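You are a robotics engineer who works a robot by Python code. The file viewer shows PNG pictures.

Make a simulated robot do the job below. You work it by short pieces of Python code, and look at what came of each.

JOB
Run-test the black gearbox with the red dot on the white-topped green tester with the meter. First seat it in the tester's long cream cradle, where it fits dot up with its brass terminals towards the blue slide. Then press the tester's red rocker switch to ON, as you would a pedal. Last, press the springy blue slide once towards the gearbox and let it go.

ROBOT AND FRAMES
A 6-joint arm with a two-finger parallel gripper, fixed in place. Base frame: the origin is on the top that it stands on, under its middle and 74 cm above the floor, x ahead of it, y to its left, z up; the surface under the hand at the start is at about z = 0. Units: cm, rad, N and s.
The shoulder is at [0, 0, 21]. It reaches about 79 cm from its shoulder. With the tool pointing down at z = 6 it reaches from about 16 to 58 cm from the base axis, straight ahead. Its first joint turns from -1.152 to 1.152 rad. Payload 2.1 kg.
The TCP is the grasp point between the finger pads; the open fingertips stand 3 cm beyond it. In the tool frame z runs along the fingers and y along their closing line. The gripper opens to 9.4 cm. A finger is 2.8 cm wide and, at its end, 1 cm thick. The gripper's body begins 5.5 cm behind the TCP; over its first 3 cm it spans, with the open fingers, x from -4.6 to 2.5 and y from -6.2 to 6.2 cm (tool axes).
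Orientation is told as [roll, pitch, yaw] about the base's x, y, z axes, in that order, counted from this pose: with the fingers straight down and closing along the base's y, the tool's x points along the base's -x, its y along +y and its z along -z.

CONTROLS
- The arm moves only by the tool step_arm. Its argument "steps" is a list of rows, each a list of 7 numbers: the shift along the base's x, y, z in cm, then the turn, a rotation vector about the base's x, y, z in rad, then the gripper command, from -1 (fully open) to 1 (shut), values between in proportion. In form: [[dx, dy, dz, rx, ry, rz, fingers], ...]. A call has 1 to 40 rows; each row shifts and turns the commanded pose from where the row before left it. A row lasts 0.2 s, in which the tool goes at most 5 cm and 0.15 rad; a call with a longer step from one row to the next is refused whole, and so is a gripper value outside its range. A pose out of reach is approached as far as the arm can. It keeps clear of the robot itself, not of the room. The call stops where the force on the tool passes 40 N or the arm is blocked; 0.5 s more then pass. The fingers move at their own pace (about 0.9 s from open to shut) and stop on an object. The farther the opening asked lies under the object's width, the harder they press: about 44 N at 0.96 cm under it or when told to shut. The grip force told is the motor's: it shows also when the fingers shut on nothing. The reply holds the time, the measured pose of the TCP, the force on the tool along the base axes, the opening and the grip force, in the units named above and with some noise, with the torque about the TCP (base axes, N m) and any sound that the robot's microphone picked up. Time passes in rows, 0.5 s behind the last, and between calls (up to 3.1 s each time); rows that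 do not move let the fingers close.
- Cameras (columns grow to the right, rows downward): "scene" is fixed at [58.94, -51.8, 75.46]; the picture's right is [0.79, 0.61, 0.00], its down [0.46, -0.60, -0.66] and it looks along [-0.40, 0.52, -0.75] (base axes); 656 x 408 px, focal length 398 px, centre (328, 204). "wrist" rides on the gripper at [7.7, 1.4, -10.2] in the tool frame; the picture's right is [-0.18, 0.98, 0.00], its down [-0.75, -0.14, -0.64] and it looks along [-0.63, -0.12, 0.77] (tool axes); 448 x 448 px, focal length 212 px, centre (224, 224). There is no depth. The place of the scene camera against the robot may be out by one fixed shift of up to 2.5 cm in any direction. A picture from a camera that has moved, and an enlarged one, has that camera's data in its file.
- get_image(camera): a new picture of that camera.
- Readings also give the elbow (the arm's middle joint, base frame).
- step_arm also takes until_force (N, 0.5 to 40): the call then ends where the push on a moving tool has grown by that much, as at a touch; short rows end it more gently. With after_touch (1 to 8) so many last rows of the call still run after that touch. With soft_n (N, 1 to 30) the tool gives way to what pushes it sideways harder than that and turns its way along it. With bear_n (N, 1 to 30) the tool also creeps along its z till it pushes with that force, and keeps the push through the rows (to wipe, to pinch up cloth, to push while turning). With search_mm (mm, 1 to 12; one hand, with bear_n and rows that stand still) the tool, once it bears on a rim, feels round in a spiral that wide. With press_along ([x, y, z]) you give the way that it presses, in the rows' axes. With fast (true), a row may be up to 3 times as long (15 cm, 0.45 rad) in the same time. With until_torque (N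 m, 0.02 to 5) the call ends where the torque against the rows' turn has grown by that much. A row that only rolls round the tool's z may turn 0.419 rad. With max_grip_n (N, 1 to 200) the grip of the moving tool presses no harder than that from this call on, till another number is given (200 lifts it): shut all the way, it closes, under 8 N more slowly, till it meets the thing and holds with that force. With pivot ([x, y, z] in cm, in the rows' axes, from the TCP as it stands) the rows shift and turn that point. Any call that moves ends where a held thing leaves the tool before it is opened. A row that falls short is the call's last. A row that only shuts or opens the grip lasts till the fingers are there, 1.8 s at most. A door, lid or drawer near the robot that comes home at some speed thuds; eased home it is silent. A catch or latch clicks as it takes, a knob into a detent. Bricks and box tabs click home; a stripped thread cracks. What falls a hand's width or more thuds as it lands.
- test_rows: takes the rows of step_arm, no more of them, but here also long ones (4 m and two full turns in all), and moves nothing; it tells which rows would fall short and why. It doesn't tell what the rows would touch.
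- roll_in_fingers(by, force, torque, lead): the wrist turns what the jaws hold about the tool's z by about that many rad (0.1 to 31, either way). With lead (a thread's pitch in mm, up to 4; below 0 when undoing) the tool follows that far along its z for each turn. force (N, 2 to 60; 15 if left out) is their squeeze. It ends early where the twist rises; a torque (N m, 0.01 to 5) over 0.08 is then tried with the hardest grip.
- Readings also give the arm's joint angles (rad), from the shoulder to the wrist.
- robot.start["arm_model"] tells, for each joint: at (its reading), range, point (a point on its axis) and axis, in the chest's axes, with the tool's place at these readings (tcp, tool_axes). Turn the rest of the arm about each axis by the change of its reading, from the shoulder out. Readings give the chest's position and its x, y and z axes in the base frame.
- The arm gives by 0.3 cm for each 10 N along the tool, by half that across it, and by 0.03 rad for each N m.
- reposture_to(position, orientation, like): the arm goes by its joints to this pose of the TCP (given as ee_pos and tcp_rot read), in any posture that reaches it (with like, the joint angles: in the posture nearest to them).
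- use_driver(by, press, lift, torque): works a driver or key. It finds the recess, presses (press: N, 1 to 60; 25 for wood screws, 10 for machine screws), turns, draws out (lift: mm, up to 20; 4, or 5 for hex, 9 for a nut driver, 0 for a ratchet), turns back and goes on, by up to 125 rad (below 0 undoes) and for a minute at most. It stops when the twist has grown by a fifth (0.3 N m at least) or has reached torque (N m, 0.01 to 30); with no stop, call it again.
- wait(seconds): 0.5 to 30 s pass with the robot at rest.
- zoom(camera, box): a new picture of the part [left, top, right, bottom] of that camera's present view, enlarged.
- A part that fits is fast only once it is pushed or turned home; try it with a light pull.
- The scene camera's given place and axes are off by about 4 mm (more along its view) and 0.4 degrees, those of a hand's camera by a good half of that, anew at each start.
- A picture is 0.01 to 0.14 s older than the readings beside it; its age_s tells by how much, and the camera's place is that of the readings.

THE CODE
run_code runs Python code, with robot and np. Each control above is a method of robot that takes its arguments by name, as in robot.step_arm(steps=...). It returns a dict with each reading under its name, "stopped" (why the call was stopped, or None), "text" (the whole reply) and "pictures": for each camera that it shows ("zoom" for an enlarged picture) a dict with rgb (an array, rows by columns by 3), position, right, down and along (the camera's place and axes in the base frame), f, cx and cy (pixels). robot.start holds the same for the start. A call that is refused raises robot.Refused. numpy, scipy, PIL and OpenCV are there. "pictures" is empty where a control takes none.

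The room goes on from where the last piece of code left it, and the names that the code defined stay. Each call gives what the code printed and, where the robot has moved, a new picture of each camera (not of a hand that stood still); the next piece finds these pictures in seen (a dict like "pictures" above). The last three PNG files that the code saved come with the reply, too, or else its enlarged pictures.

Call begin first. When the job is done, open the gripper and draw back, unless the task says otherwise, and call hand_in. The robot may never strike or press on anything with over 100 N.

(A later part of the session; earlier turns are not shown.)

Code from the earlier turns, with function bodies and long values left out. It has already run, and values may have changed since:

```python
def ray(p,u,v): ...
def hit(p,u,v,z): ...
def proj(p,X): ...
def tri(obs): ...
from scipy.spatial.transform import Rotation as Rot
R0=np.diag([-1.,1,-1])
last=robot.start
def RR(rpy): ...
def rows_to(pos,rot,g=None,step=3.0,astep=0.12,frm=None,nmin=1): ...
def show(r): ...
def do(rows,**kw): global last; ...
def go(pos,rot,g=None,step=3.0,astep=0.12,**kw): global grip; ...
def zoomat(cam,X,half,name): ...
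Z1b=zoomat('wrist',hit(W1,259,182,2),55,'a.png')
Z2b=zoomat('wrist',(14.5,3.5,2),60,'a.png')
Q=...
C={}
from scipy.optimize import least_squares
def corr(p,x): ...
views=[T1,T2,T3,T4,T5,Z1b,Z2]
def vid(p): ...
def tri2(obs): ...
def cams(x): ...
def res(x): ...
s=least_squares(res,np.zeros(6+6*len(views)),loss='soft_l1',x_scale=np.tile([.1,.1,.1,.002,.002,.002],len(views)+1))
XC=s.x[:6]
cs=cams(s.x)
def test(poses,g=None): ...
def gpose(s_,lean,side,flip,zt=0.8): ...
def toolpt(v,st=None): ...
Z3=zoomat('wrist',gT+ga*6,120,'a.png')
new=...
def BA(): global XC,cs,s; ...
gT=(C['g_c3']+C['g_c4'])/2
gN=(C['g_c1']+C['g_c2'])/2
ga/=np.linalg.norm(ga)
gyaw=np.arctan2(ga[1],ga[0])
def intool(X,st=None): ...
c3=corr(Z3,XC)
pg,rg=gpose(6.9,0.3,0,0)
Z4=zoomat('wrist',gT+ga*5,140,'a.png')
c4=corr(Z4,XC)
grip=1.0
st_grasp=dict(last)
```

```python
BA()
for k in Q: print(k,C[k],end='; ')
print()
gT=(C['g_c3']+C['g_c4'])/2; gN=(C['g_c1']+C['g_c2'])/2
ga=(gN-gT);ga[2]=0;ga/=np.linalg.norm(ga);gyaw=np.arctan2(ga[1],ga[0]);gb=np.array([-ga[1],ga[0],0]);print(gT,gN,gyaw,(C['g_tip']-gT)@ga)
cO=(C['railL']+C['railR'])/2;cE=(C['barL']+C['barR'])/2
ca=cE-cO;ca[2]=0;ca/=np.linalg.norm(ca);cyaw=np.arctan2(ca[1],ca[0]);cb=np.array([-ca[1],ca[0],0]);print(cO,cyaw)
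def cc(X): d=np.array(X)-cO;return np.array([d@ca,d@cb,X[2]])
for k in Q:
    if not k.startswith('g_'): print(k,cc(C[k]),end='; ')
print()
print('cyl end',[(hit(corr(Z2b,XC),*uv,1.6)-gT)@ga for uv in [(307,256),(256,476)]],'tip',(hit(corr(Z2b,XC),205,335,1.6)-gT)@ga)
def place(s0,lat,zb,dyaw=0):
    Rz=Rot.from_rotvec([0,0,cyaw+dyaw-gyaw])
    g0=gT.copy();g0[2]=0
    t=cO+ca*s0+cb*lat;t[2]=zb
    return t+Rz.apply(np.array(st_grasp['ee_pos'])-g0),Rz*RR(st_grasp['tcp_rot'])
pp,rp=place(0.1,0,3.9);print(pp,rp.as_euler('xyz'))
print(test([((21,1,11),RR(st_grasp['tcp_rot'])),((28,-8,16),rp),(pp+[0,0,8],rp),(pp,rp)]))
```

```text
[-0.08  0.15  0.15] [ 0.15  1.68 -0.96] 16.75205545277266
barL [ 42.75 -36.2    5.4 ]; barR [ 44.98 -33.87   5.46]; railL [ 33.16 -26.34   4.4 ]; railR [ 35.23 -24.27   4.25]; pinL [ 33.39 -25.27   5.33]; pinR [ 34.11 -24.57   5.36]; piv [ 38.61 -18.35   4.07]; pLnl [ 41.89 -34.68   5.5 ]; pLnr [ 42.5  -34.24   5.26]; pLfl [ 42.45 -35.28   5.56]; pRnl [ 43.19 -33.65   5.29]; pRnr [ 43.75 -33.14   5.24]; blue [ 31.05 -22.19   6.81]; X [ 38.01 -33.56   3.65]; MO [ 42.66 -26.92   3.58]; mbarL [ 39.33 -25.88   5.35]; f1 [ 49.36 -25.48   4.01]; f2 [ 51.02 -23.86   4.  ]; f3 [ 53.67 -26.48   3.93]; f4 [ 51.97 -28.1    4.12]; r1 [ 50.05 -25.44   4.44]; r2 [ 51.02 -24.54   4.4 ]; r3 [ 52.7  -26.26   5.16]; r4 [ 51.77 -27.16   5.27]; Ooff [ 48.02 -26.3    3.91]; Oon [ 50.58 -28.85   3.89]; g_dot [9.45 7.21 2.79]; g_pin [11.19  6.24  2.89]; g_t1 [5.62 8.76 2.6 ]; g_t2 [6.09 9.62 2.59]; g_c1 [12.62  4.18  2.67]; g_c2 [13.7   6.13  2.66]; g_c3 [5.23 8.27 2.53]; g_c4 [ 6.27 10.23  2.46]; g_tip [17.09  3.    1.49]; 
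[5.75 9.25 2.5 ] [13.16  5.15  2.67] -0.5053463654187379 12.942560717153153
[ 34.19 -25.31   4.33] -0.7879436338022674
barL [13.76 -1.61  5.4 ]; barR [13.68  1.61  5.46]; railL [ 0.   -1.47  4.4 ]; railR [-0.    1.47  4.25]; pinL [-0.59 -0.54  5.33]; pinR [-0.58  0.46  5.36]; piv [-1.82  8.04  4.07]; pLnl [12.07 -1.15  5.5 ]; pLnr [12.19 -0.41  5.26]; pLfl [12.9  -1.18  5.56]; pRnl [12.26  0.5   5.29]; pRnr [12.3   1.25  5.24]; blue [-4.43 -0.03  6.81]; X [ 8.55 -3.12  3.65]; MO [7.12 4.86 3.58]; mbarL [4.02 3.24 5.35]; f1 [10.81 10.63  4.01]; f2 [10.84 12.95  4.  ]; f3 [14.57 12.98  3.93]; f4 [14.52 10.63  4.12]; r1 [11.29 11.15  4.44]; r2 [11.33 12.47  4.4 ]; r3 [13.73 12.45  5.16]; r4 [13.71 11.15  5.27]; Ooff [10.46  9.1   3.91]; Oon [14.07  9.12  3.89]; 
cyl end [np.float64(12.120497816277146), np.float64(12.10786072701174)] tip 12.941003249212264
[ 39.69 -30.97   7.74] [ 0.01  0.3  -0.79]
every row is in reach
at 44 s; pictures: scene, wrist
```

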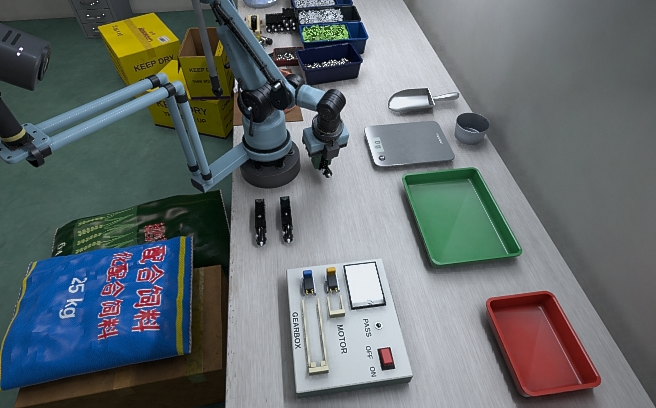

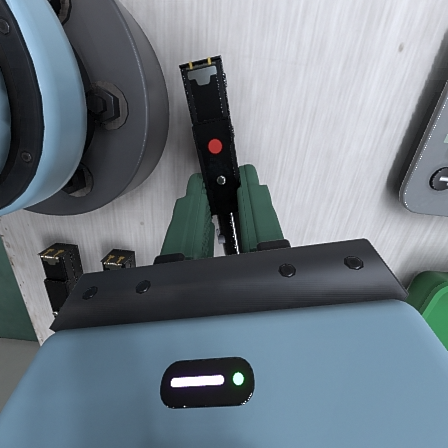

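```python
def goi(pos,rot,step=1.0,n=2,**kw):
    go(pos,rot,step=step,**kw)
    for i in range(n):
        if last['stopped']: break
        e=np.array(pos)-last['ee_pos'];er=(rot*RR(last['tcp_rot']).inv()).as_rotvec()
        if np.linalg.norm(e)<0.07 and np.linalg.norm(er)<0.005: break
        do([[*e,*er,grip],[0,0,0,0,0,0,grip]],**kw)
go((21,1,11),RR(st_grasp['tcp_rot']),step=2)
go((28,-8,16),rp,step=2)
pp,rp=place(-0.25,0,11.5);go(pp,rp,step=2.5)
pp,rp=place(-0.25,0,8.0);goi(pp,rp,until_force=5)
print(pp)
H1=zoomat('wrist',cO+ca*4+[0,0,1],150,'a.png');stH1=dict(last)
zs=zoomat('scene',cO+ca*6+[0,0,3],55,'b.png')
```

```text
time: 46.1 | ee_pos: [21.16, 1.02, 11.01] | tcp_rot: [0.006, 0.296, -0.509] | contact_force: [-0.1, -0.5, -0.2] | wrist_torque: [0.03, -0.01, 0.0] | gripper_width: 2.23 | finger_force: 23.6 | joint angles: [0.073, -0.12, 0.0, 2.267, 0.134, 1.836, 0.456] | elbow: [-3.1, 0.23, 45.83] | joints allow a turn about the tool's z of: [2.443, -3.316] | chest position: [0.02, -0.14, 20.96] | chest axes: [[1.0, 0.0, 0.0], [0.0, 1.0, 0.0], [0.0, 0.0, 1.0]]
time: 48.0 | ee_pos: [28.08, -8.08, 15.84] | tcp_rot: [0.006, 0.302, -0.793] | contact_force: [-0.6, -1.0, 0.0] | wrist_torque: [-0.02, -0.01, -0.01] | gripper_width: 2.23 | finger_force: 22.5 | joint angles: [0.367, 0.084, 0.0, 2.042, 0.133, 1.843, 0.445] | elbow: [1.89, -0.62, 46.02] | joints allow a turn about the tool's z of: [2.443, -3.316] | chest position: [0.02, -0.14, 20.96] | chest axes: [[1.0, 0.0, 0.0], [0.0, 1.0, 0.0], [0.0, 0.0, 1.0]]
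time: 50.6 | ee_pos: [39.29, -30.91, 15.28] | tcp_rot: [0.005, 0.299, -0.791] | contact_force: [0.6, -0.2, 0.5] | wrist_torque: [0.01, -0.03, 0.0] | gripper_width: 2.23 | finger_force: 22.9 | joint angles: [0.681, 0.972, 0.0, 1.616, 0.04, 1.866, 0.117] | elbow: [16.06, -13.1, 34.99] | joints allow a turn about the tool's z of: [2.793, -3.142] | chest position: [0.02, -0.14, 20.96] | chest axes: [[1.0, 0.0, 0.0], [0.0, 1.0, 0.0], [0.0, 0.0, 1.0]]
time: 52.3 | ee_pos: [39.55, -30.45, 11.95] | tcp_rot: [0.005, 0.296, -0.791] | contact_force: [0.1, -0.4, -0.3] | wrist_torque: [0.02, -0.05, 0.02] | gripper_width: 2.23 | finger_force: 23.1 | joint angles: [0.674, 0.99, 0.0, 1.731, 0.042, 1.866, 0.126] | elbow: [16.45, -12.94, 34.56] | joints allow a turn about the tool's z of: [2.793, -3.142] | chest position: [0.02, -0.14, 20.96] | chest axes: [[1.0, 0.0, 0.0], [0.0, 1.0, 0.0], [0.0, 0.0, 1.0]]
time: 52.9 | ee_pos: [39.47, -30.75, 11.91] | tcp_rot: [0.006, 0.297, -0.799] | contact_force: [0.4, 0.4, -0.7] | wrist_torque: [0.02, 0.04, -0.02] | gripper_width: 2.23 | finger_force: 23.0 | joint angles: [0.677, 0.995, 0.0, 1.735, 0.044, 1.864, 0.129] | elbow: [16.53, -12.97, 34.54] | joints allow a turn about the tool's z of: [2.793, -3.142] | chest position: [0.02, -0.14, 20.96] | chest axes: [[1.0, 0.0, 0.0], [0.0, 1.0, 0.0], [0.0, 0.0, 1.0]]
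time: 53.5 | ee_pos: [39.46, -30.77, 11.89] | tcp_rot: [0.005, 0.297, -0.788] | contact_force: [0.0, -0.4, -1.2] | wrist_torque: [-0.02, -0.02, 0.01] | gripper_width: 2.23 | finger_force: 23.3 | joint angles: [0.677, 0.995, 0.0, 1.735, 0.04, 1.864, 0.12] | elbow: [16.53, -12.97, 34.54] | joints allow a turn about the tool's z of: [2.793, -3.142] | chest position: [0.02, -0.14, 20.96] | chest axes: [[1.0, 0.0, 0.0], [0.0, 1.0, 0.0], [0.0, 0.0, 1.0]]
[ 39.44 -30.72  11.84]
at 54 s; pictures: scene, wrist, a.png, b.png
```

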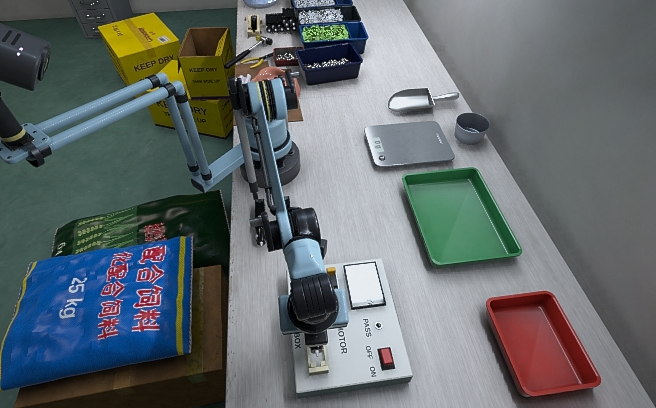

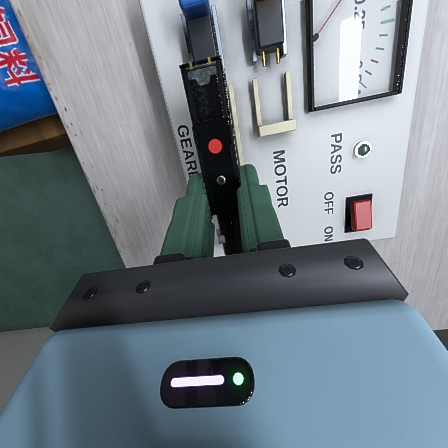

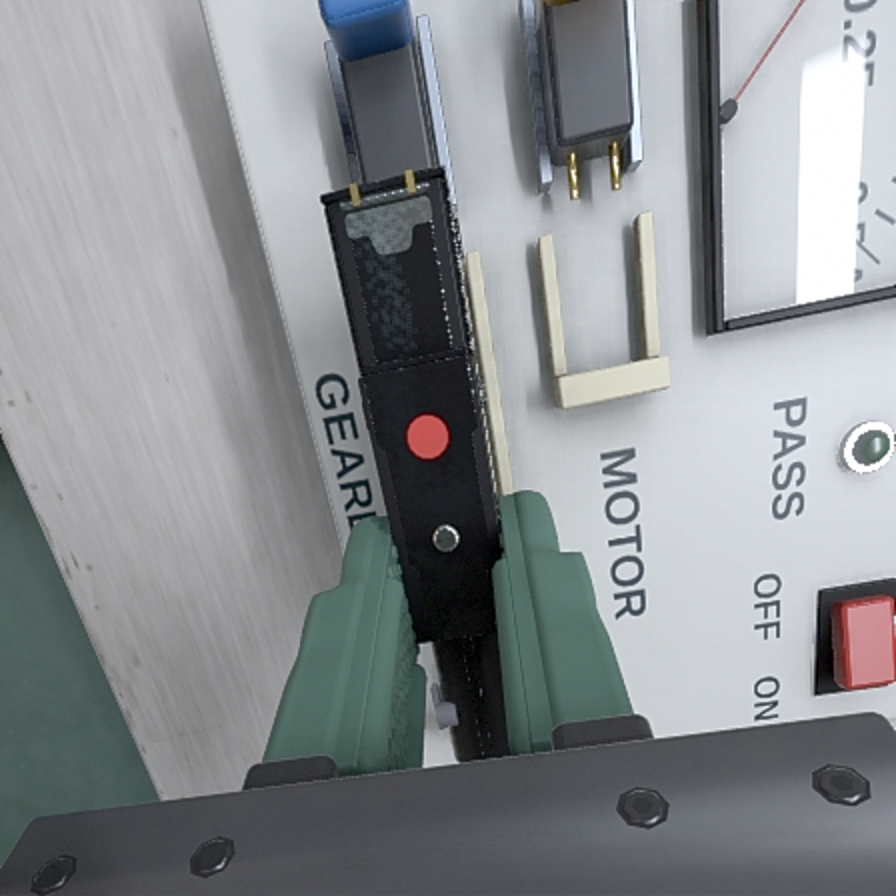

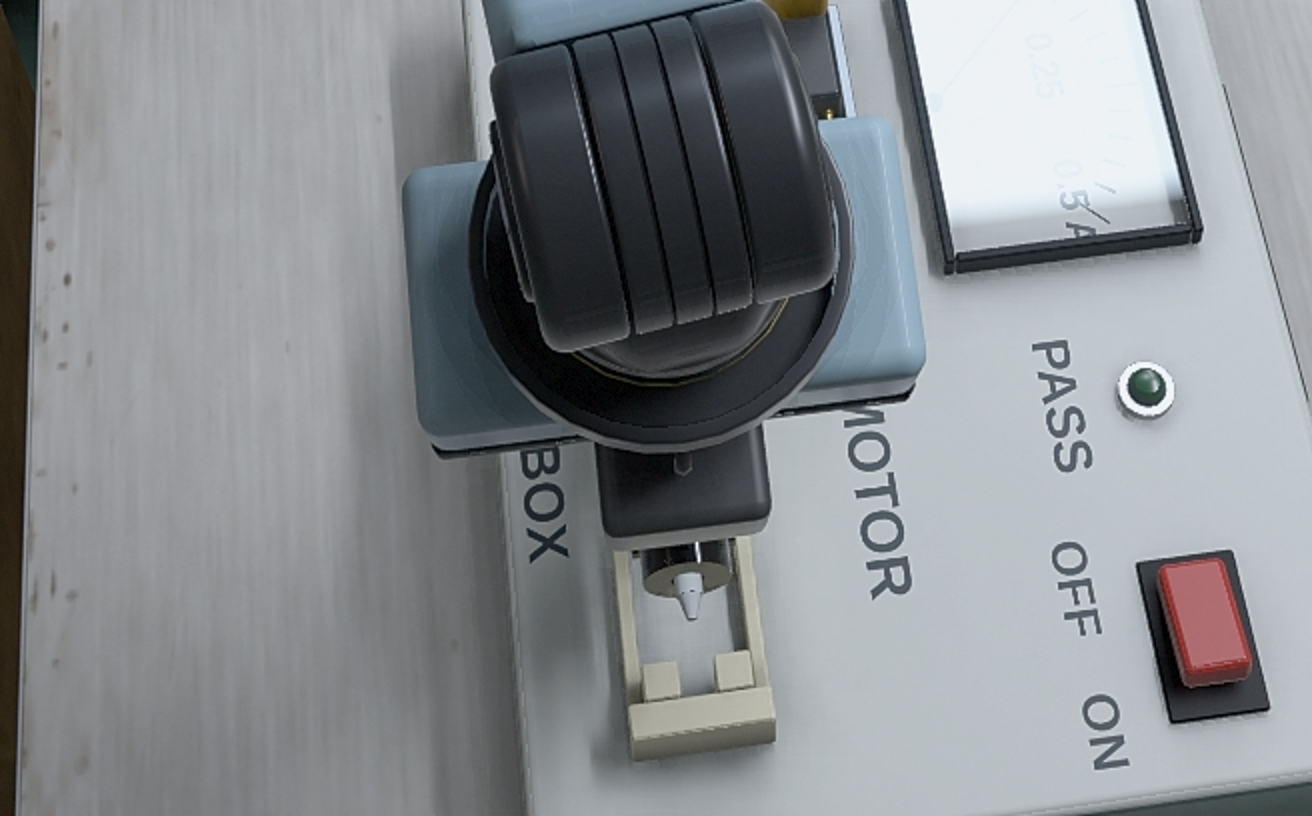

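```python
h=corr(H1,XC)
obs={'railR':(474,257),'mbarL':(562,407),'piv':(728,111),'Ooff':(768,585),'Oon':(767,687),'f1':(819,590),'f4':(815,694)}
for k,uv in obs.items(): print(k,proj(h,C[k]),uv,cc(hit(h,*uv,C[k][2]))-cc(C[k]))
def held(X,st=None): return toolpt(intool(X,st_grasp),st)
for k,uv in {'g_c3':(321,197),'g_c4':(444,169),'g_dot':(428,437),'g_pin':(446,538)}.items():
    X=held(C[k]);print(k,proj(h,X),uv,cc(X),cc(hit(h,*uv,X[2])))
pp,rp=place(-0.25,0,6.0);goi(pp,rp,step=0.5,until_force=4)
H2=zoomat('wrist',cO+ca*0.5+[0,0,2],60,'a.png');stH2=dict(last)
H2w=zoomat('wrist',cO+ca*4+[0,0,1],150,'c.png')
zs2=zoomat('scene',cO+ca*12+[0,0,1],25,'b.png')
```

```text
railR [479.16 262.48] (474, 257) [-0.15 -0.11  0.  ]
mbarL [568.31 412.36] (562, 407) [-0.16 -0.15 -0.  ]
piv [733.01 119.08] (728, 111) [-0.18 -0.11  0.  ]
Ooff [770.49 590.86] (768, 585) [-0.21 -0.08  0.  ]
Oon [769.57 692.02] (767, 687) [-0.2  -0.08 -0.  ]
f1 [822.02 594.73] (819, 590) [-0.17 -0.09 -0.  ]
f4 [819.12 700.49] (815, 694) [-0.26 -0.14  0.  ]
g_c3 [324.88 212.2 ] (321, 197) [-0.18 -1.17 10.58] [-0.41 -1.19 10.58]
g_c4 [448.62 180.93] (444, 169) [-0.23  1.04 10.51] [-0.41  1.   10.51]
g_dot [433.04 449.84] (428, 437) [ 4.02 -0.04 10.84] [ 3.77 -0.09 10.84]
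g_pin [451.74 550.72] (446, 538) [ 6.01 -0.03 10.94] [ 5.73 -0.09 10.94]
time: 54.9 | ee_pos: [39.5, -30.57, 9.81] | tcp_rot: [0.006, 0.296, -0.8] | contact_force: [-0.2, 0.2, -0.6] | wrist_torque: [-0.04, 0.02, -0.03] | gripper_width: 2.23 | finger_force: 23.3 | joint angles: [0.675, 1.018, 0.0, 1.798, 0.044, 1.864, 0.131] | elbow: [16.51, -13.28, 34.18] | joints allow a turn about the tool's z of: [2.793, -3.142] | chest position: [0.02, -0.14, 20.96] | chest axes: [[1.0, 0.0, 0.0], [0.0, 1.0, 0.0], [0.0, 0.0, 1.0]]
time: 55.6 | ee_pos: [39.45, -30.83, 9.76] | tcp_rot: [0.005, 0.295, -0.792] | contact_force: [0.6, -1.1, -0.2] | wrist_torque: [-0.01, -0.01, 0.03] | gripper_width: 2.23 | finger_force: 22.9 | joint angles: [0.679, 1.021, 0.0, 1.796, 0.04, 1.864, 0.117] | elbow: [16.49, -13.38, 34.12] | joints allow a turn about the tool's z of: [2.793, -3.142] | chest position: [0.02, -0.14, 20.96] | chest axes: [[1.0, 0.0, 0.0], [0.0, 1.0, 0.0], [0.0, 0.0, 1.0]]
time: 56.1 | ee_pos: [39.46, -30.69, 9.91] | tcp_rot: [0.005, 0.295, -0.79] | contact_force: [0.2, -0.2, -0.7] | wrist_torque: [0.01, -0.03, 0.0] | gripper_width: 2.23 | finger_force: 23.1 | joint angles: [0.677, 1.016, 0.0, 1.798, 0.04, 1.864, 0.12] | elbow: [16.64, -13.4, 34.18] | joints allow a turn about the tool's z of: [2.793, -3.142] | chest position: [0.02, -0.14, 20.96] | chest axes: [[1.0, 0.0, 0.0], [0.0, 1.0, 0.0], [0.0, 0.0, 1.0]]
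at 56 s; pictures: scene, wrist, a.png, c.png, b.png
```

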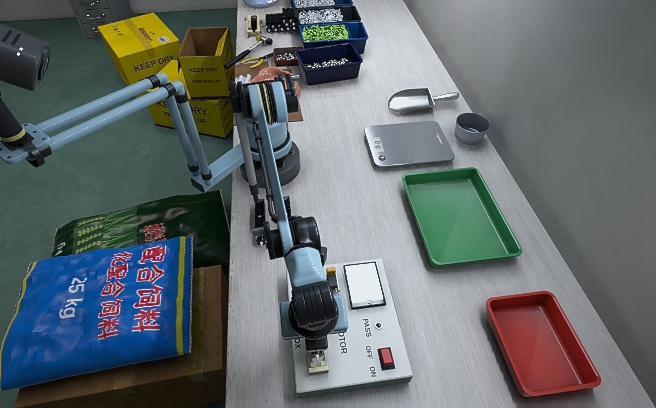

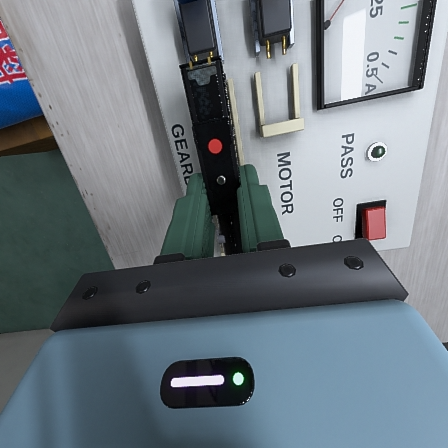

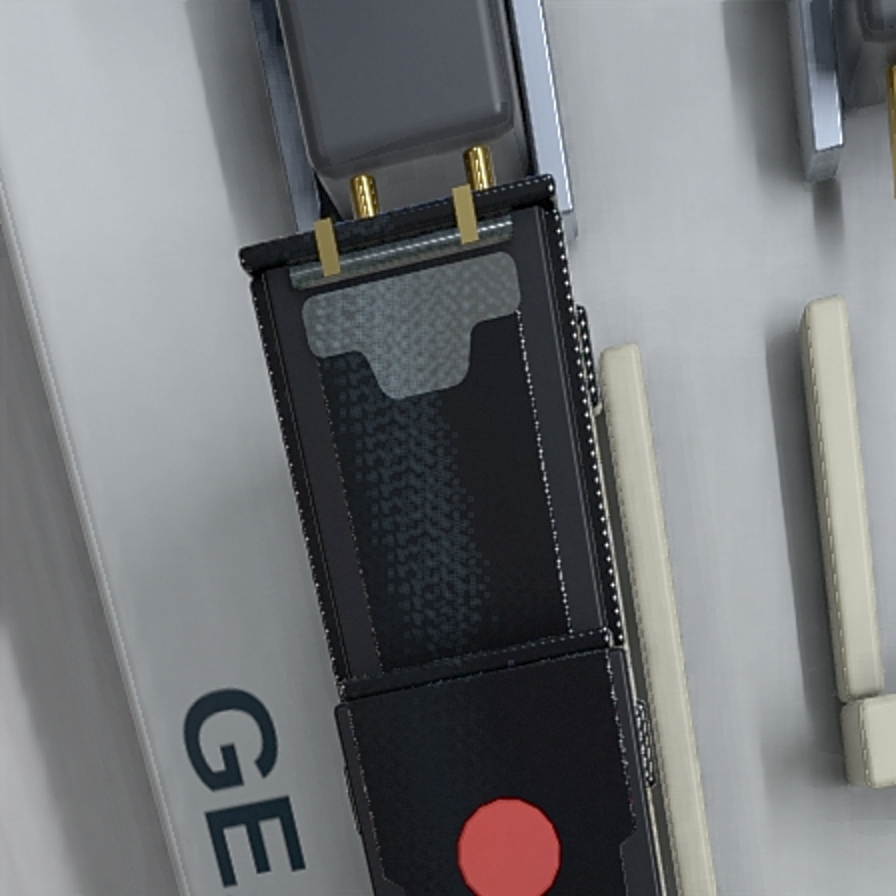

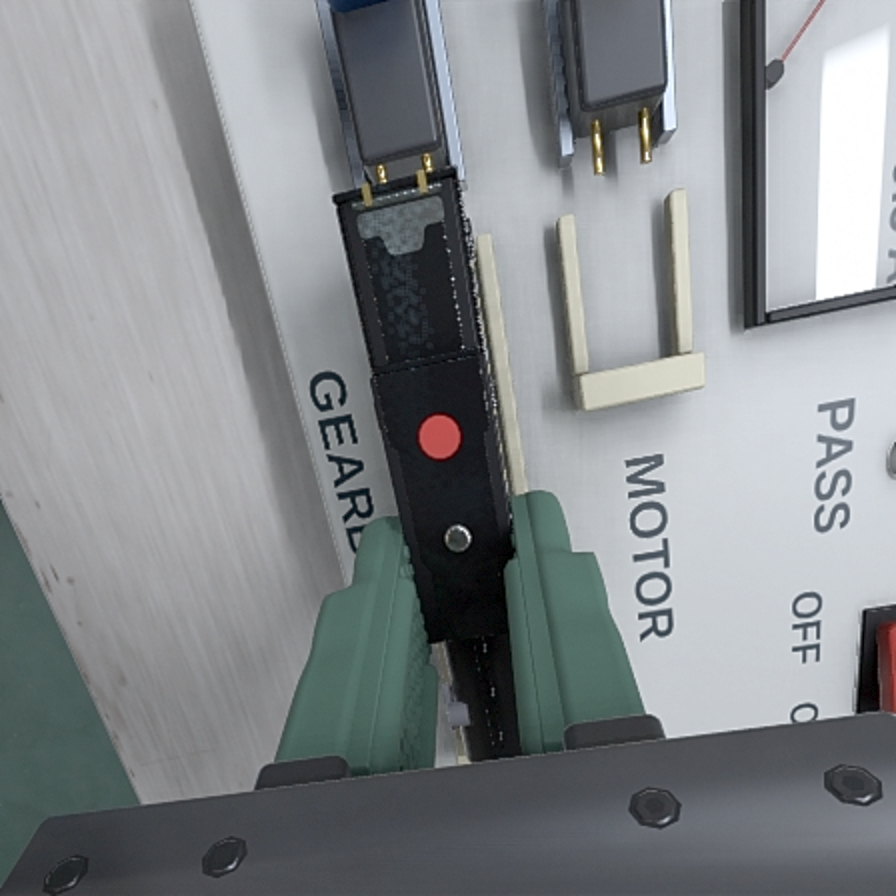

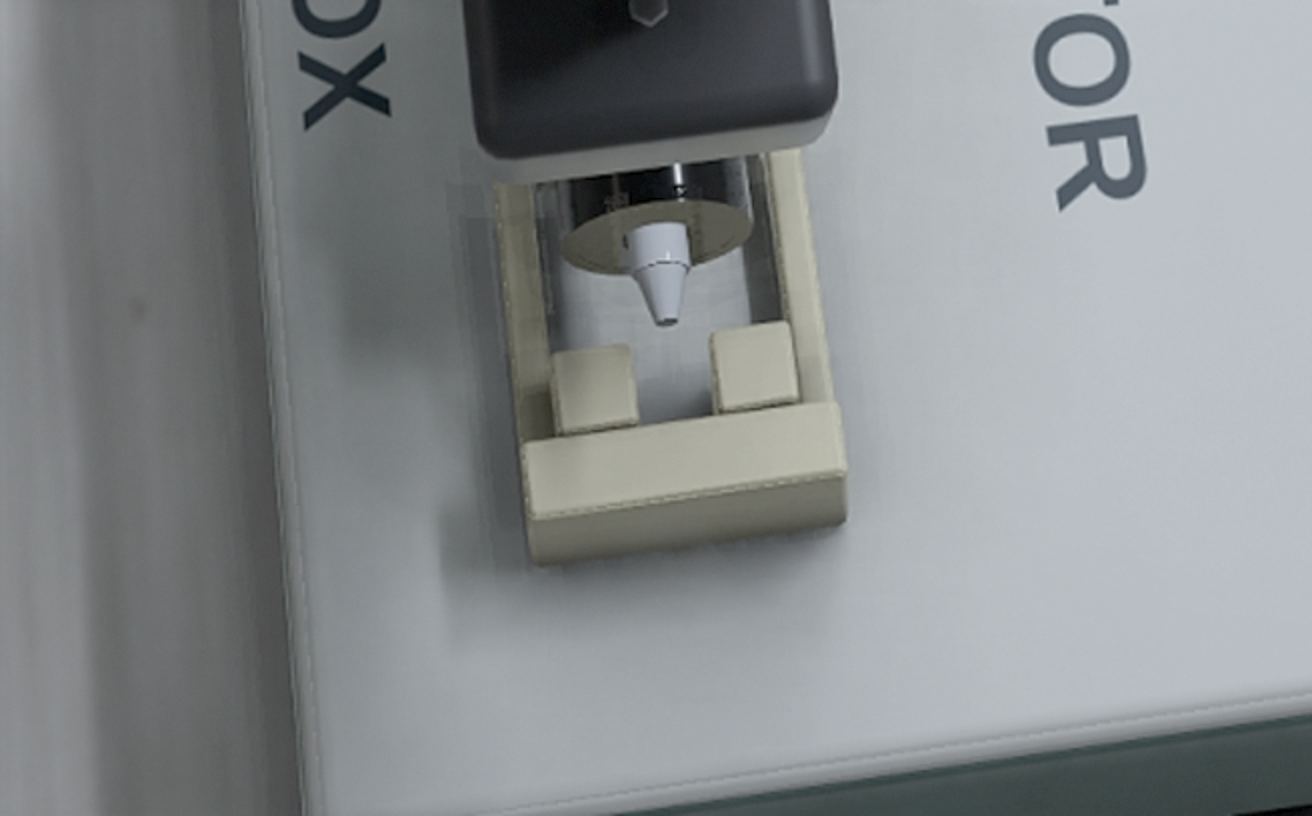

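```python
h=corr(H2,XC);zb=last['ee_pos'][2]-st_grasp['ee_pos'][2]
print('rail',cc(hit(h,620,350,4.35)),'pins',cc(hit(h,366,200,5.35)),cc(hit(h,480,170,5.35)))
print('terms',cc(hit(h,327,247,zb+2.6)),cc(hit(h,465,213,zb+2.6)),'corners',cc(hit(h,240,250,zb+2.55)),cc(hit(h,553,177,zb+2.55)),'dot',cc(hit(h,509,850,zb+2.8)))
print('rail far',cc(hit(h,694,880,4.35)))
hw=corr(H2w,XC)
print('pin',cc(hit(hw,457,538,zb+2.9)),'dot',cc(hit(hw,439,437,zb+2.8)),'rail',cc(hit(hw,485,238,4.35)),cc(hit(hw,519,490,4.35)))
# scene
for n,uv,z in [('tip',(667,322),zb+1.5),('cylL',(561,248),zb+1.5),('cylR',(754,222),zb+1.5),('pL',(556,354),5.35),('pL2',(631,344),5.35),('pR',(711,333),5.35),('pR2',(789,321),5.35),('barL',(524,443),5.43),('barR',(838,402),5.43),('barLf',(531,517),5.43),('barRf',(846,471),5.43)]:
    print(n,cc(hit(zs2,*uv,z)))
```

```text
rail [-0.11  1.49  4.35] pins [-1.38 -0.48  5.35] [-1.39  0.53  5.35]
terms [-0.21 -0.45  8.67] [-0.22  0.53  8.67] corners [-0.32 -1.06  8.62] [-0.31  1.15  8.62] dot [3.83 0.05 8.87]
rail far [4.62 1.46 4.35]
pin [5.81 0.02 8.97] dot [3.86 0.03 8.87] rail [-0.06  1.5   4.35] [5.7  1.45 4.35]
tip [11.97  0.21  7.57]
cylL [11.07 -0.8   7.57]
cylR [11.06  1.22  7.57]
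pL [11.36 -0.96  5.35]
pL2 [11.36 -0.15  5.35]
pR [11.35  0.7   5.35]
pR2 [11.33  1.54  5.35]
barL [12.26 -1.38  5.43]
barR [12.26  1.95  5.43]
barLf [13.02 -1.38  5.43]
barRf [12.98  1.94  5.43]
at 56 s; pictures: none, as the robot has not moved
```

```python
def rep():
    d=[cc(held(C[k])) for k in ['g_c3','g_c4','g_tip']];print('term end',(d[0]+d[1])/2,'tip',d[2],'bottom z',last['ee_pos'][2]-st_grasp['ee_pos'][2])
rep()
do([[0,0,-0.2,0,0,0,1]]*6,until_force=3);rep()
H3=zoomat('wrist',cO+ca*0.5+[0,0,2],60,'a.png')
zs3=zoomat('scene',cO+ca*12+[0,0,1],25,'b.png')
```

```text
term end [-0.26  0.01  8.55] tip [12.69  0.08  7.57] bottom z 6.07
time: 57.7 | ee_pos: [39.33, -30.7, 8.68] | tcp_rot: [0.005, 0.297, -0.79] | contact_force: [0.5, 0.4, -0.5] | wrist_torque: [0.0, 0.0, 0.02] | gripper_width: 2.23 | finger_force: 22.8 | joint angles: [0.679, 1.03, 0.0, 1.834, 0.04, 1.864, 0.119] | elbow: [16.67, -13.51, 33.83] | joints allow a turn about the tool's z of: [2.793, -3.142] | chest position: [0.02, -0.14, 20.96] | chest axes: [[1.0, 0.0, 0.0], [0.0, 1.0, 0.0], [0.0, 0.0, 1.0]]
term end [-0.35 -0.09  7.34] tip [12.6  -0.02  6.33] bottom z 4.84
at 58 s; pictures: scene, wrist, a.png, b.png
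```

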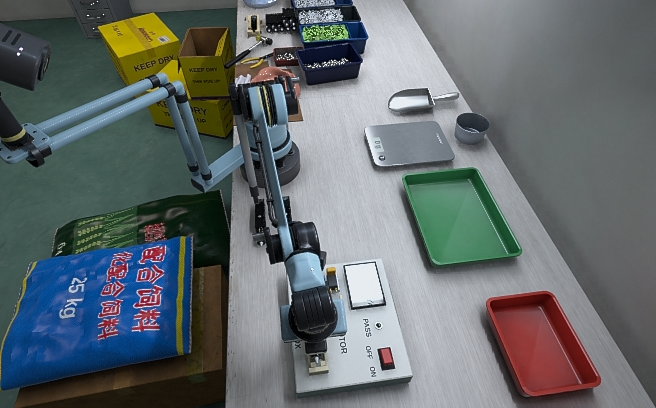

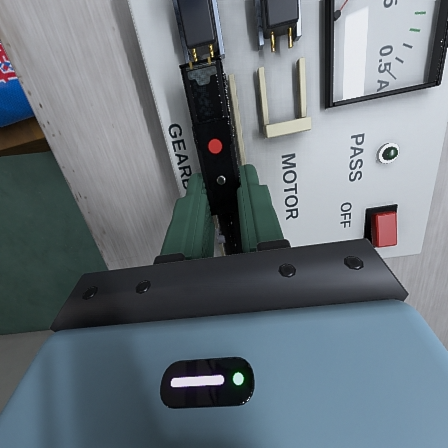

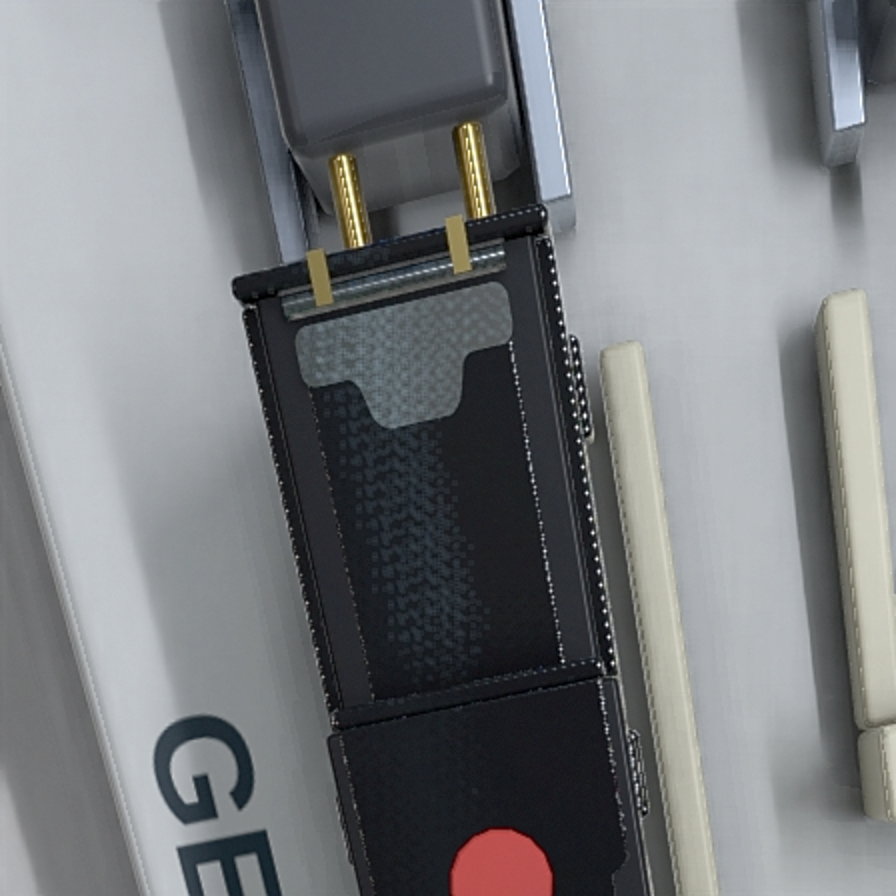

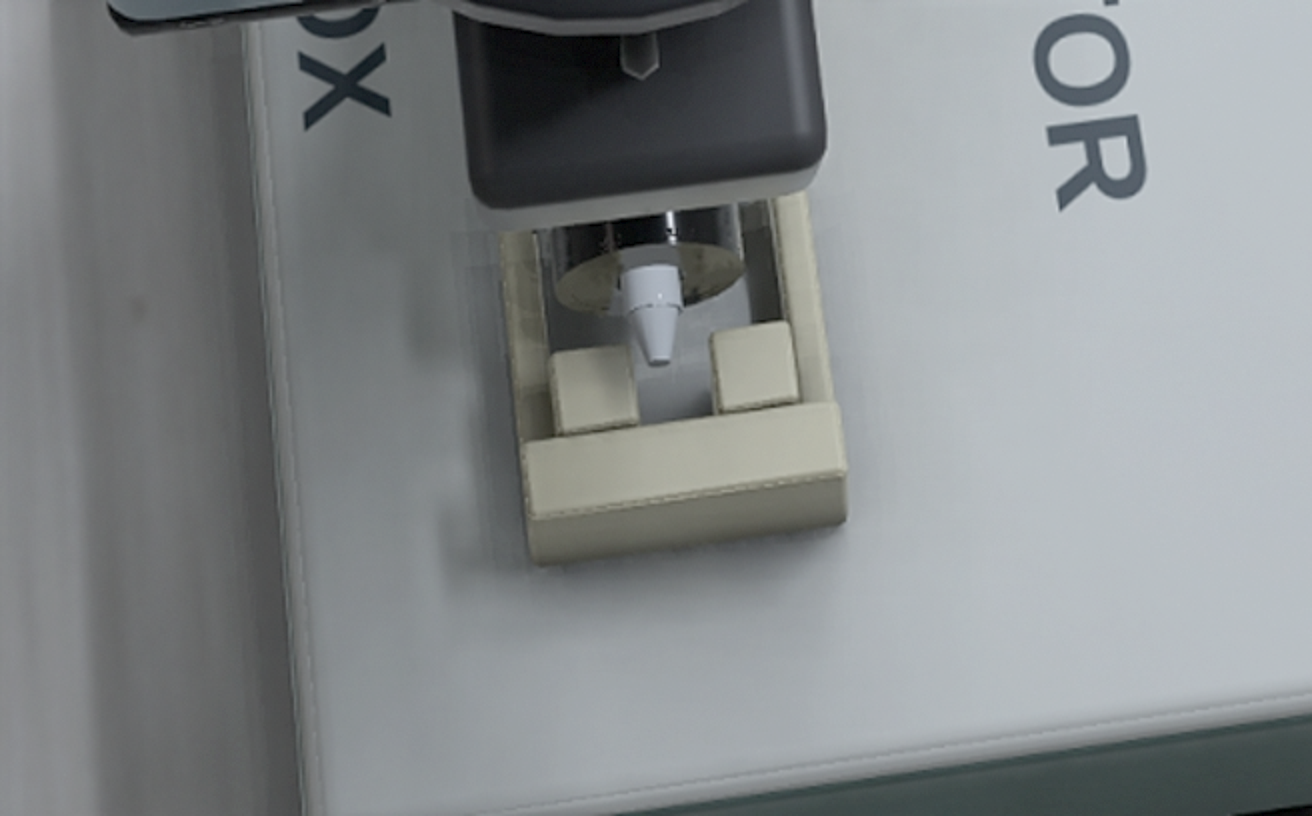

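```python
h=corr(H3,XC);zb=last['ee_pos'][2]-st_grasp['ee_pos'][2]
print('rail',cc(hit(h,621,346,4.35)),cc(hit(h,699,880,4.35)),'pins',cc(hit(h,350,205,5.35)),cc(hit(h,474,175,5.35)))
print('terms',cc(hit(h,320,278,zb+2.6)),cc(hit(h,458,244,zb+2.6)),'dot',cc(hit(h,502,880,zb+2.8)))
print('tip',cc(hit(zs3,659,362,zb+1.5)),cc(hit(zs3,556,288,zb+1.5)),cc(hit(zs3,746,263,zb+1.5)))
d=cb*0.13+ca*0.05
do([[*d,0,0,0,1],[0,0,0,0,0,0,1]],until_force=3);rep()
H3=zoomat('wrist',cO+ca*0.5+[0,0,2],60,'a.png')
zs3=zoomat('scene',cO+ca*12+[0,0,1],25,'b.png')
```

```text
rail [-0.14  1.39  4.35] [4.27 1.41 4.35] pins [-1.26 -0.59  5.35] [-1.25  0.42  5.35]
terms [-0.27 -0.67  7.44] [-0.27  0.32  7.44] dot [ 3.82 -0.17  7.64]
tip [11.93  0.1   6.34] [11.03 -0.89  6.34] [11.02  1.13  6.34]
time: 58.3 | ee_pos: [39.48, -30.68, 8.68] | tcp_rot: [0.005, 0.297, -0.79] | contact_force: [-1.0, -0.7, -0.3] | wrist_torque: [-0.02, -0.04, 0.0] | gripper_width: 2.23 | finger_force: 23.0 | joint angles: [0.677, 1.031, 0.0, 1.833, 0.04, 1.864, 0.12] | elbow: [16.69, -13.57, 33.53] | joints allow a turn about the tool's z of: [2.793, -3.142] | chest position: [0.02, -0.14, 20.96] | chest axes: [[1.0, 0.0, 0.0], [0.0, 1.0, 0.0], [0.0, 0.0, 1.0]]
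term end [-0.25  0.03  7.34] tip [12.69  0.1   6.33] bottom z 4.84
at 58 s; pictures: scene, wrist, a.png, b.png
```

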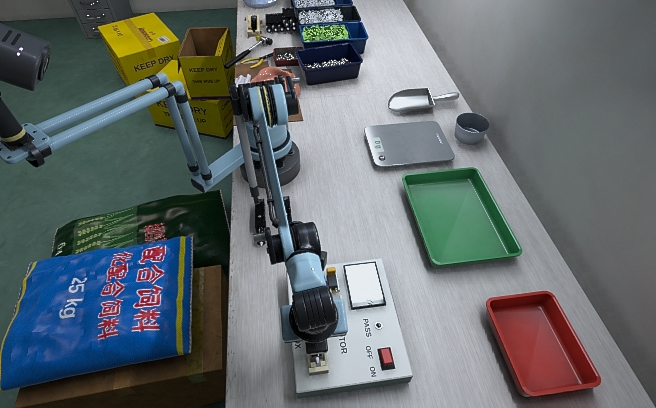

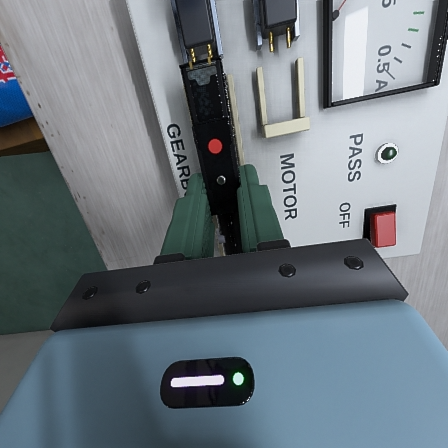

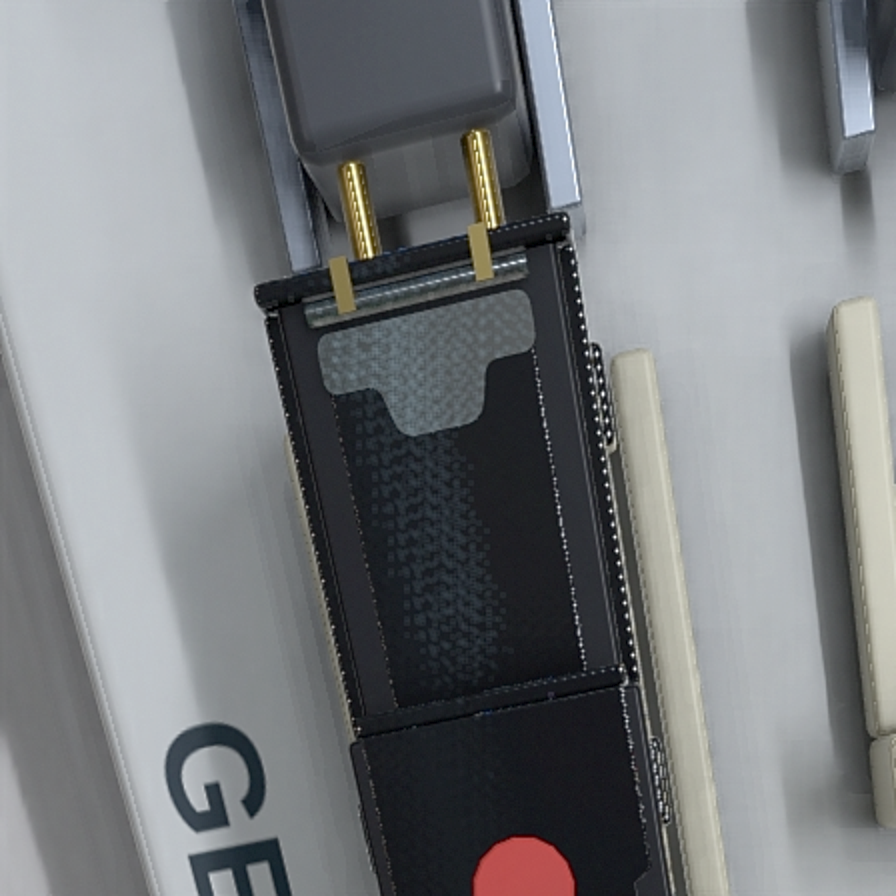

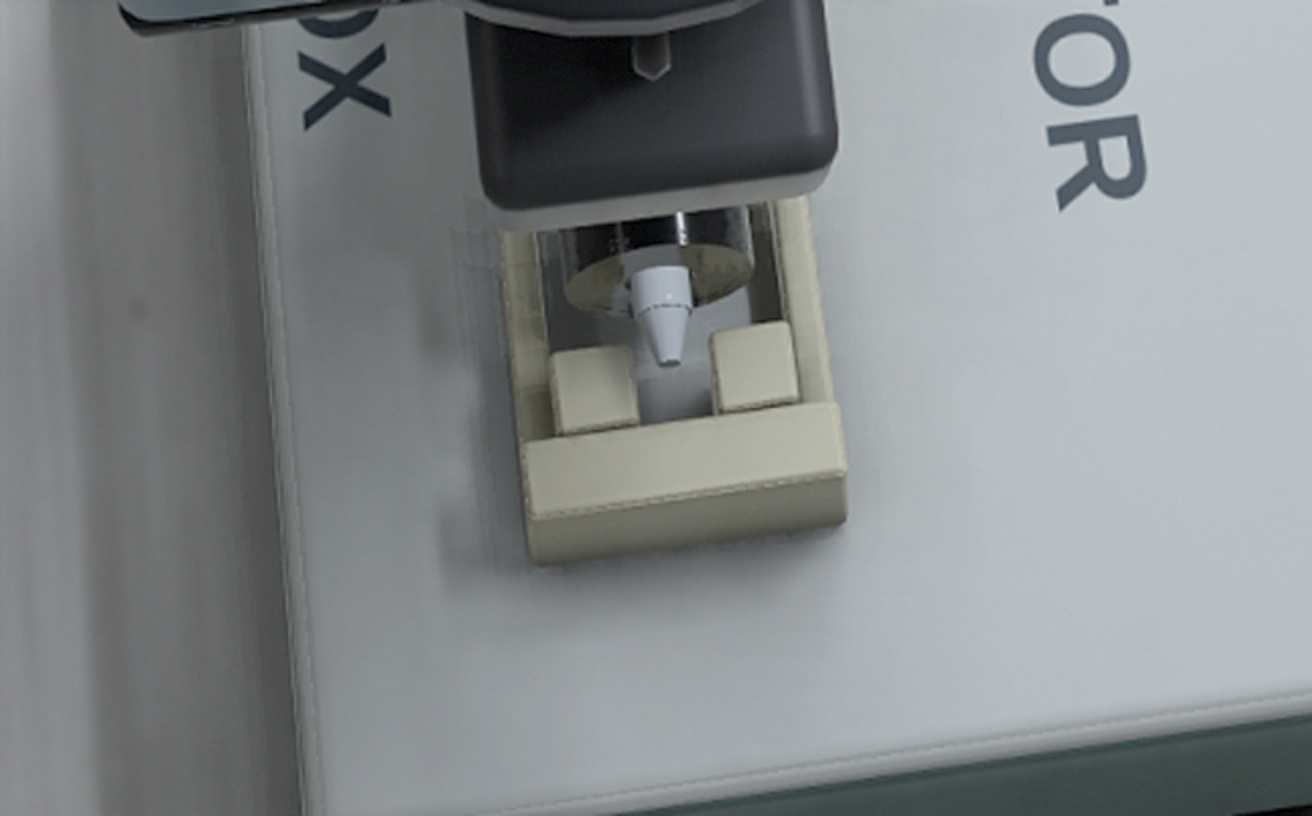

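```python
do([[0,0,-0.1,0,0,0,1]]*16,until_force=4);rep()
do([[0,0,0,0,0,0,1]]*4);rep()
H4=zoomat('wrist',cO+ca*0.5+[0,0,2],60,'a.png')
zs4=zoomat('scene',cO+ca*12+[0,0,1],25,'b.png')
```

```text
time: 61.0 | ee_pos: [39.51, -30.62, 7.76] | tcp_rot: [0.005, 0.297, -0.79] | contact_force: [-0.1, 0.7, 0.7] | wrist_torque: [0.0, 0.01, 0.03] | gripper_width: 2.23 | finger_force: 23.3 | joint angles: [0.675, 1.045, 0.0, 1.855, 0.04, 1.864, 0.122] | elbow: [16.83, -13.48, 33.61] | joints allow a turn about the tool's z of: [2.793, -3.142] | chest position: [0.02, -0.14, 20.96] | chest axes: [[1.0, 0.0, 0.0], [0.0, 1.0, 0.0], [0.0, 0.0, 1.0]] | stopped in row 11: the force on the tool changed by as much as was asked; the commanded pose now lies on the row's line, as far along as the tool got
term end [-0.28  0.09  6.42] tip [12.67  0.16  5.41] bottom z 3.92
time: 61.8 | ee_pos: [39.51, -30.62, 7.76] | tcp_rot: [0.005, 0.297, -0.79] | contact_force: [0.8, -0.3, -0.1] | mean force: [0.14, -0.18, 0.12] | wrist_torque: [-0.03, -0.02, 0.04] | gripper_width: 2.23 | finger_force: 22.3 | joint angles: [0.675, 1.045, 0.0, 1.855, 0.04, 1.864, 0.122] | elbow: [16.83, -13.48, 33.61] | joints allow a turn about the tool's z of: [2.793, -3.142] | chest position: [0.02, -0.14, 20.96] | chest axes: [[1.0, 0.0, 0.0], [0.0, 1.0, 0.0], [0.0, 0.0, 1.0]]
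term end [-0.28  0.09  6.42] tip [12.67  0.16  5.41] bottom z 3.92
at 62 s; pictures: scene, wrist, a.png, b.png
```

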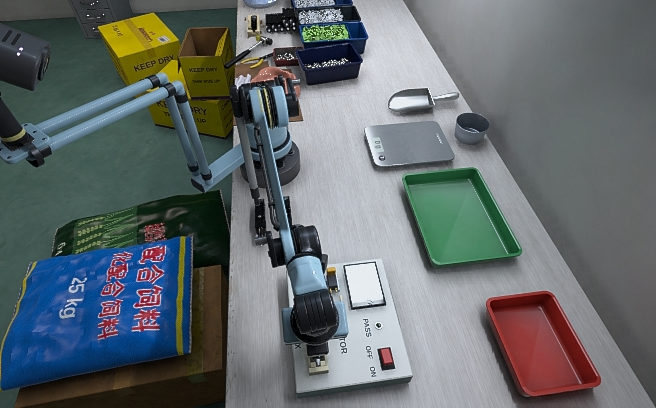

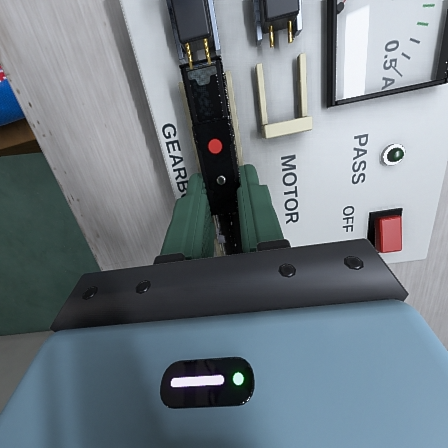

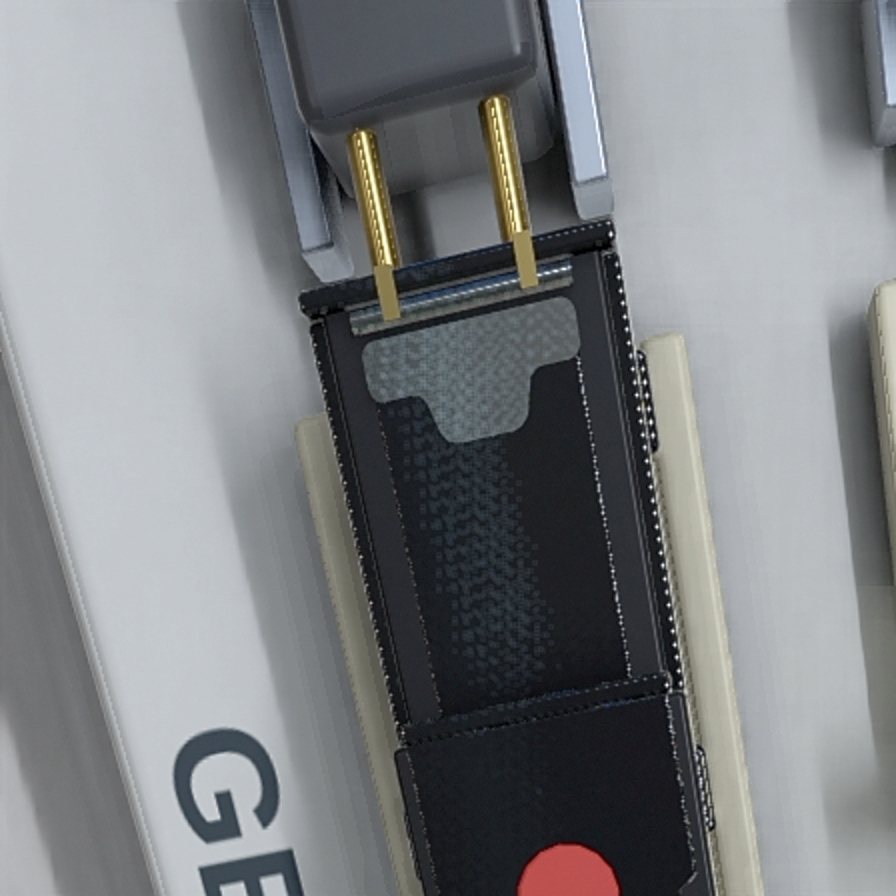

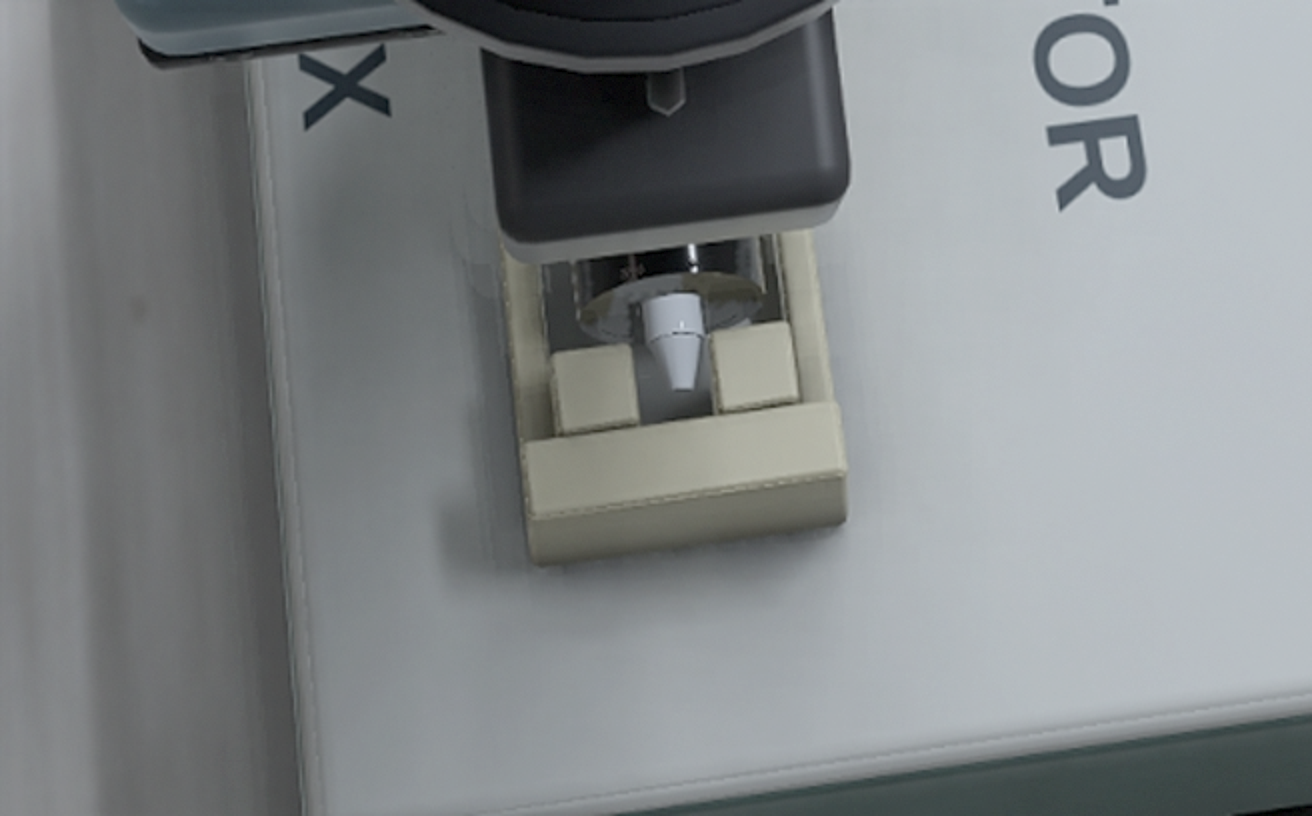

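```python
grip=0.2
do([[0,0,0,0,0,0,grip]]*4)
H5=zoomat('wrist',cO+ca*4+[0,0,1],150,'a.png')
do([[0,0,0.8,0,0,0,grip]]*7,until_force=5)
go((40,-27,15),(0,0,0.78),g=-1)
V1=zoomat('wrist',cO+ca*4+[0,0,1],130,'b.png')
zs5=zoomat('scene',cO+ca*5+[0,0,1],60,'c.png')
```

```text
time: 63.2 | ee_pos: [39.51, -30.62, 7.76] | tcp_rot: [0.005, 0.297, -0.79] | contact_force: [-0.1, 0.4, -0.1] | mean force: [0.14, 0.0, 0.05] | wrist_torque: [0.02, 0.0, -0.01] | gripper_width: 3.81 | finger_force: 0.0 | joint angles: [0.675, 1.045, 0.0, 1.855, 0.04, 1.864, 0.122] | elbow: [16.83, -13.48, 33.61] | joints allow a turn about the tool's z of: [2.793, -3.142] | chest position: [0.02, -0.14, 20.96] | chest axes: [[1.0, 0.0, 0.0], [0.0, 1.0, 0.0], [0.0, 0.0, 1.0]]
time: 66.0 | ee_pos: [39.59, -30.6, 13.46] | tcp_rot: [0.005, 0.295, -0.791] | contact_force: [0.8, 0.7, 0.0] | wrist_torque: [0.01, 0.02, -0.02] | gripper_width: 3.81 | finger_force: 0.0 | joint angles: [0.674, 0.979, 0.0, 1.681, 0.042, 1.864, 0.124] | elbow: [15.96, -12.97, 34.57] | joints allow a turn about the tool's z of: [2.793, -3.142] | chest position: [0.02, -0.14, 20.96] | chest axes: [[1.0, 0.0, 0.0], [0.0, 1.0, 0.0], [0.0, 0.0, 1.0]]
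time: 69.2 | ee_pos: [39.83, -27.05, 14.98] | tcp_rot: [0.002, 0.001, 0.783] | contact_force: [-0.9, -1.0, -0.8] | wrist_torque: [-0.02, 0.0, -0.02] | gripper_width: 9.37 | finger_force: 0.1 | joint angles: [0.595, 0.606, 0.0, 1.855, -0.002, 1.573, -1.377] | elbow: [11.54, -8.04, 41.54] | joints allow a turn about the tool's z of: [4.363, -1.571] | chest position: [0.02, -0.14, 20.96] | chest axes: [[1.0, 0.0, 0.0], [0.0, 1.0, 0.0], [0.0, 0.0, 1.0]]
at 69 s; pictures: scene, wrist, a.png, b.png, c.png
```

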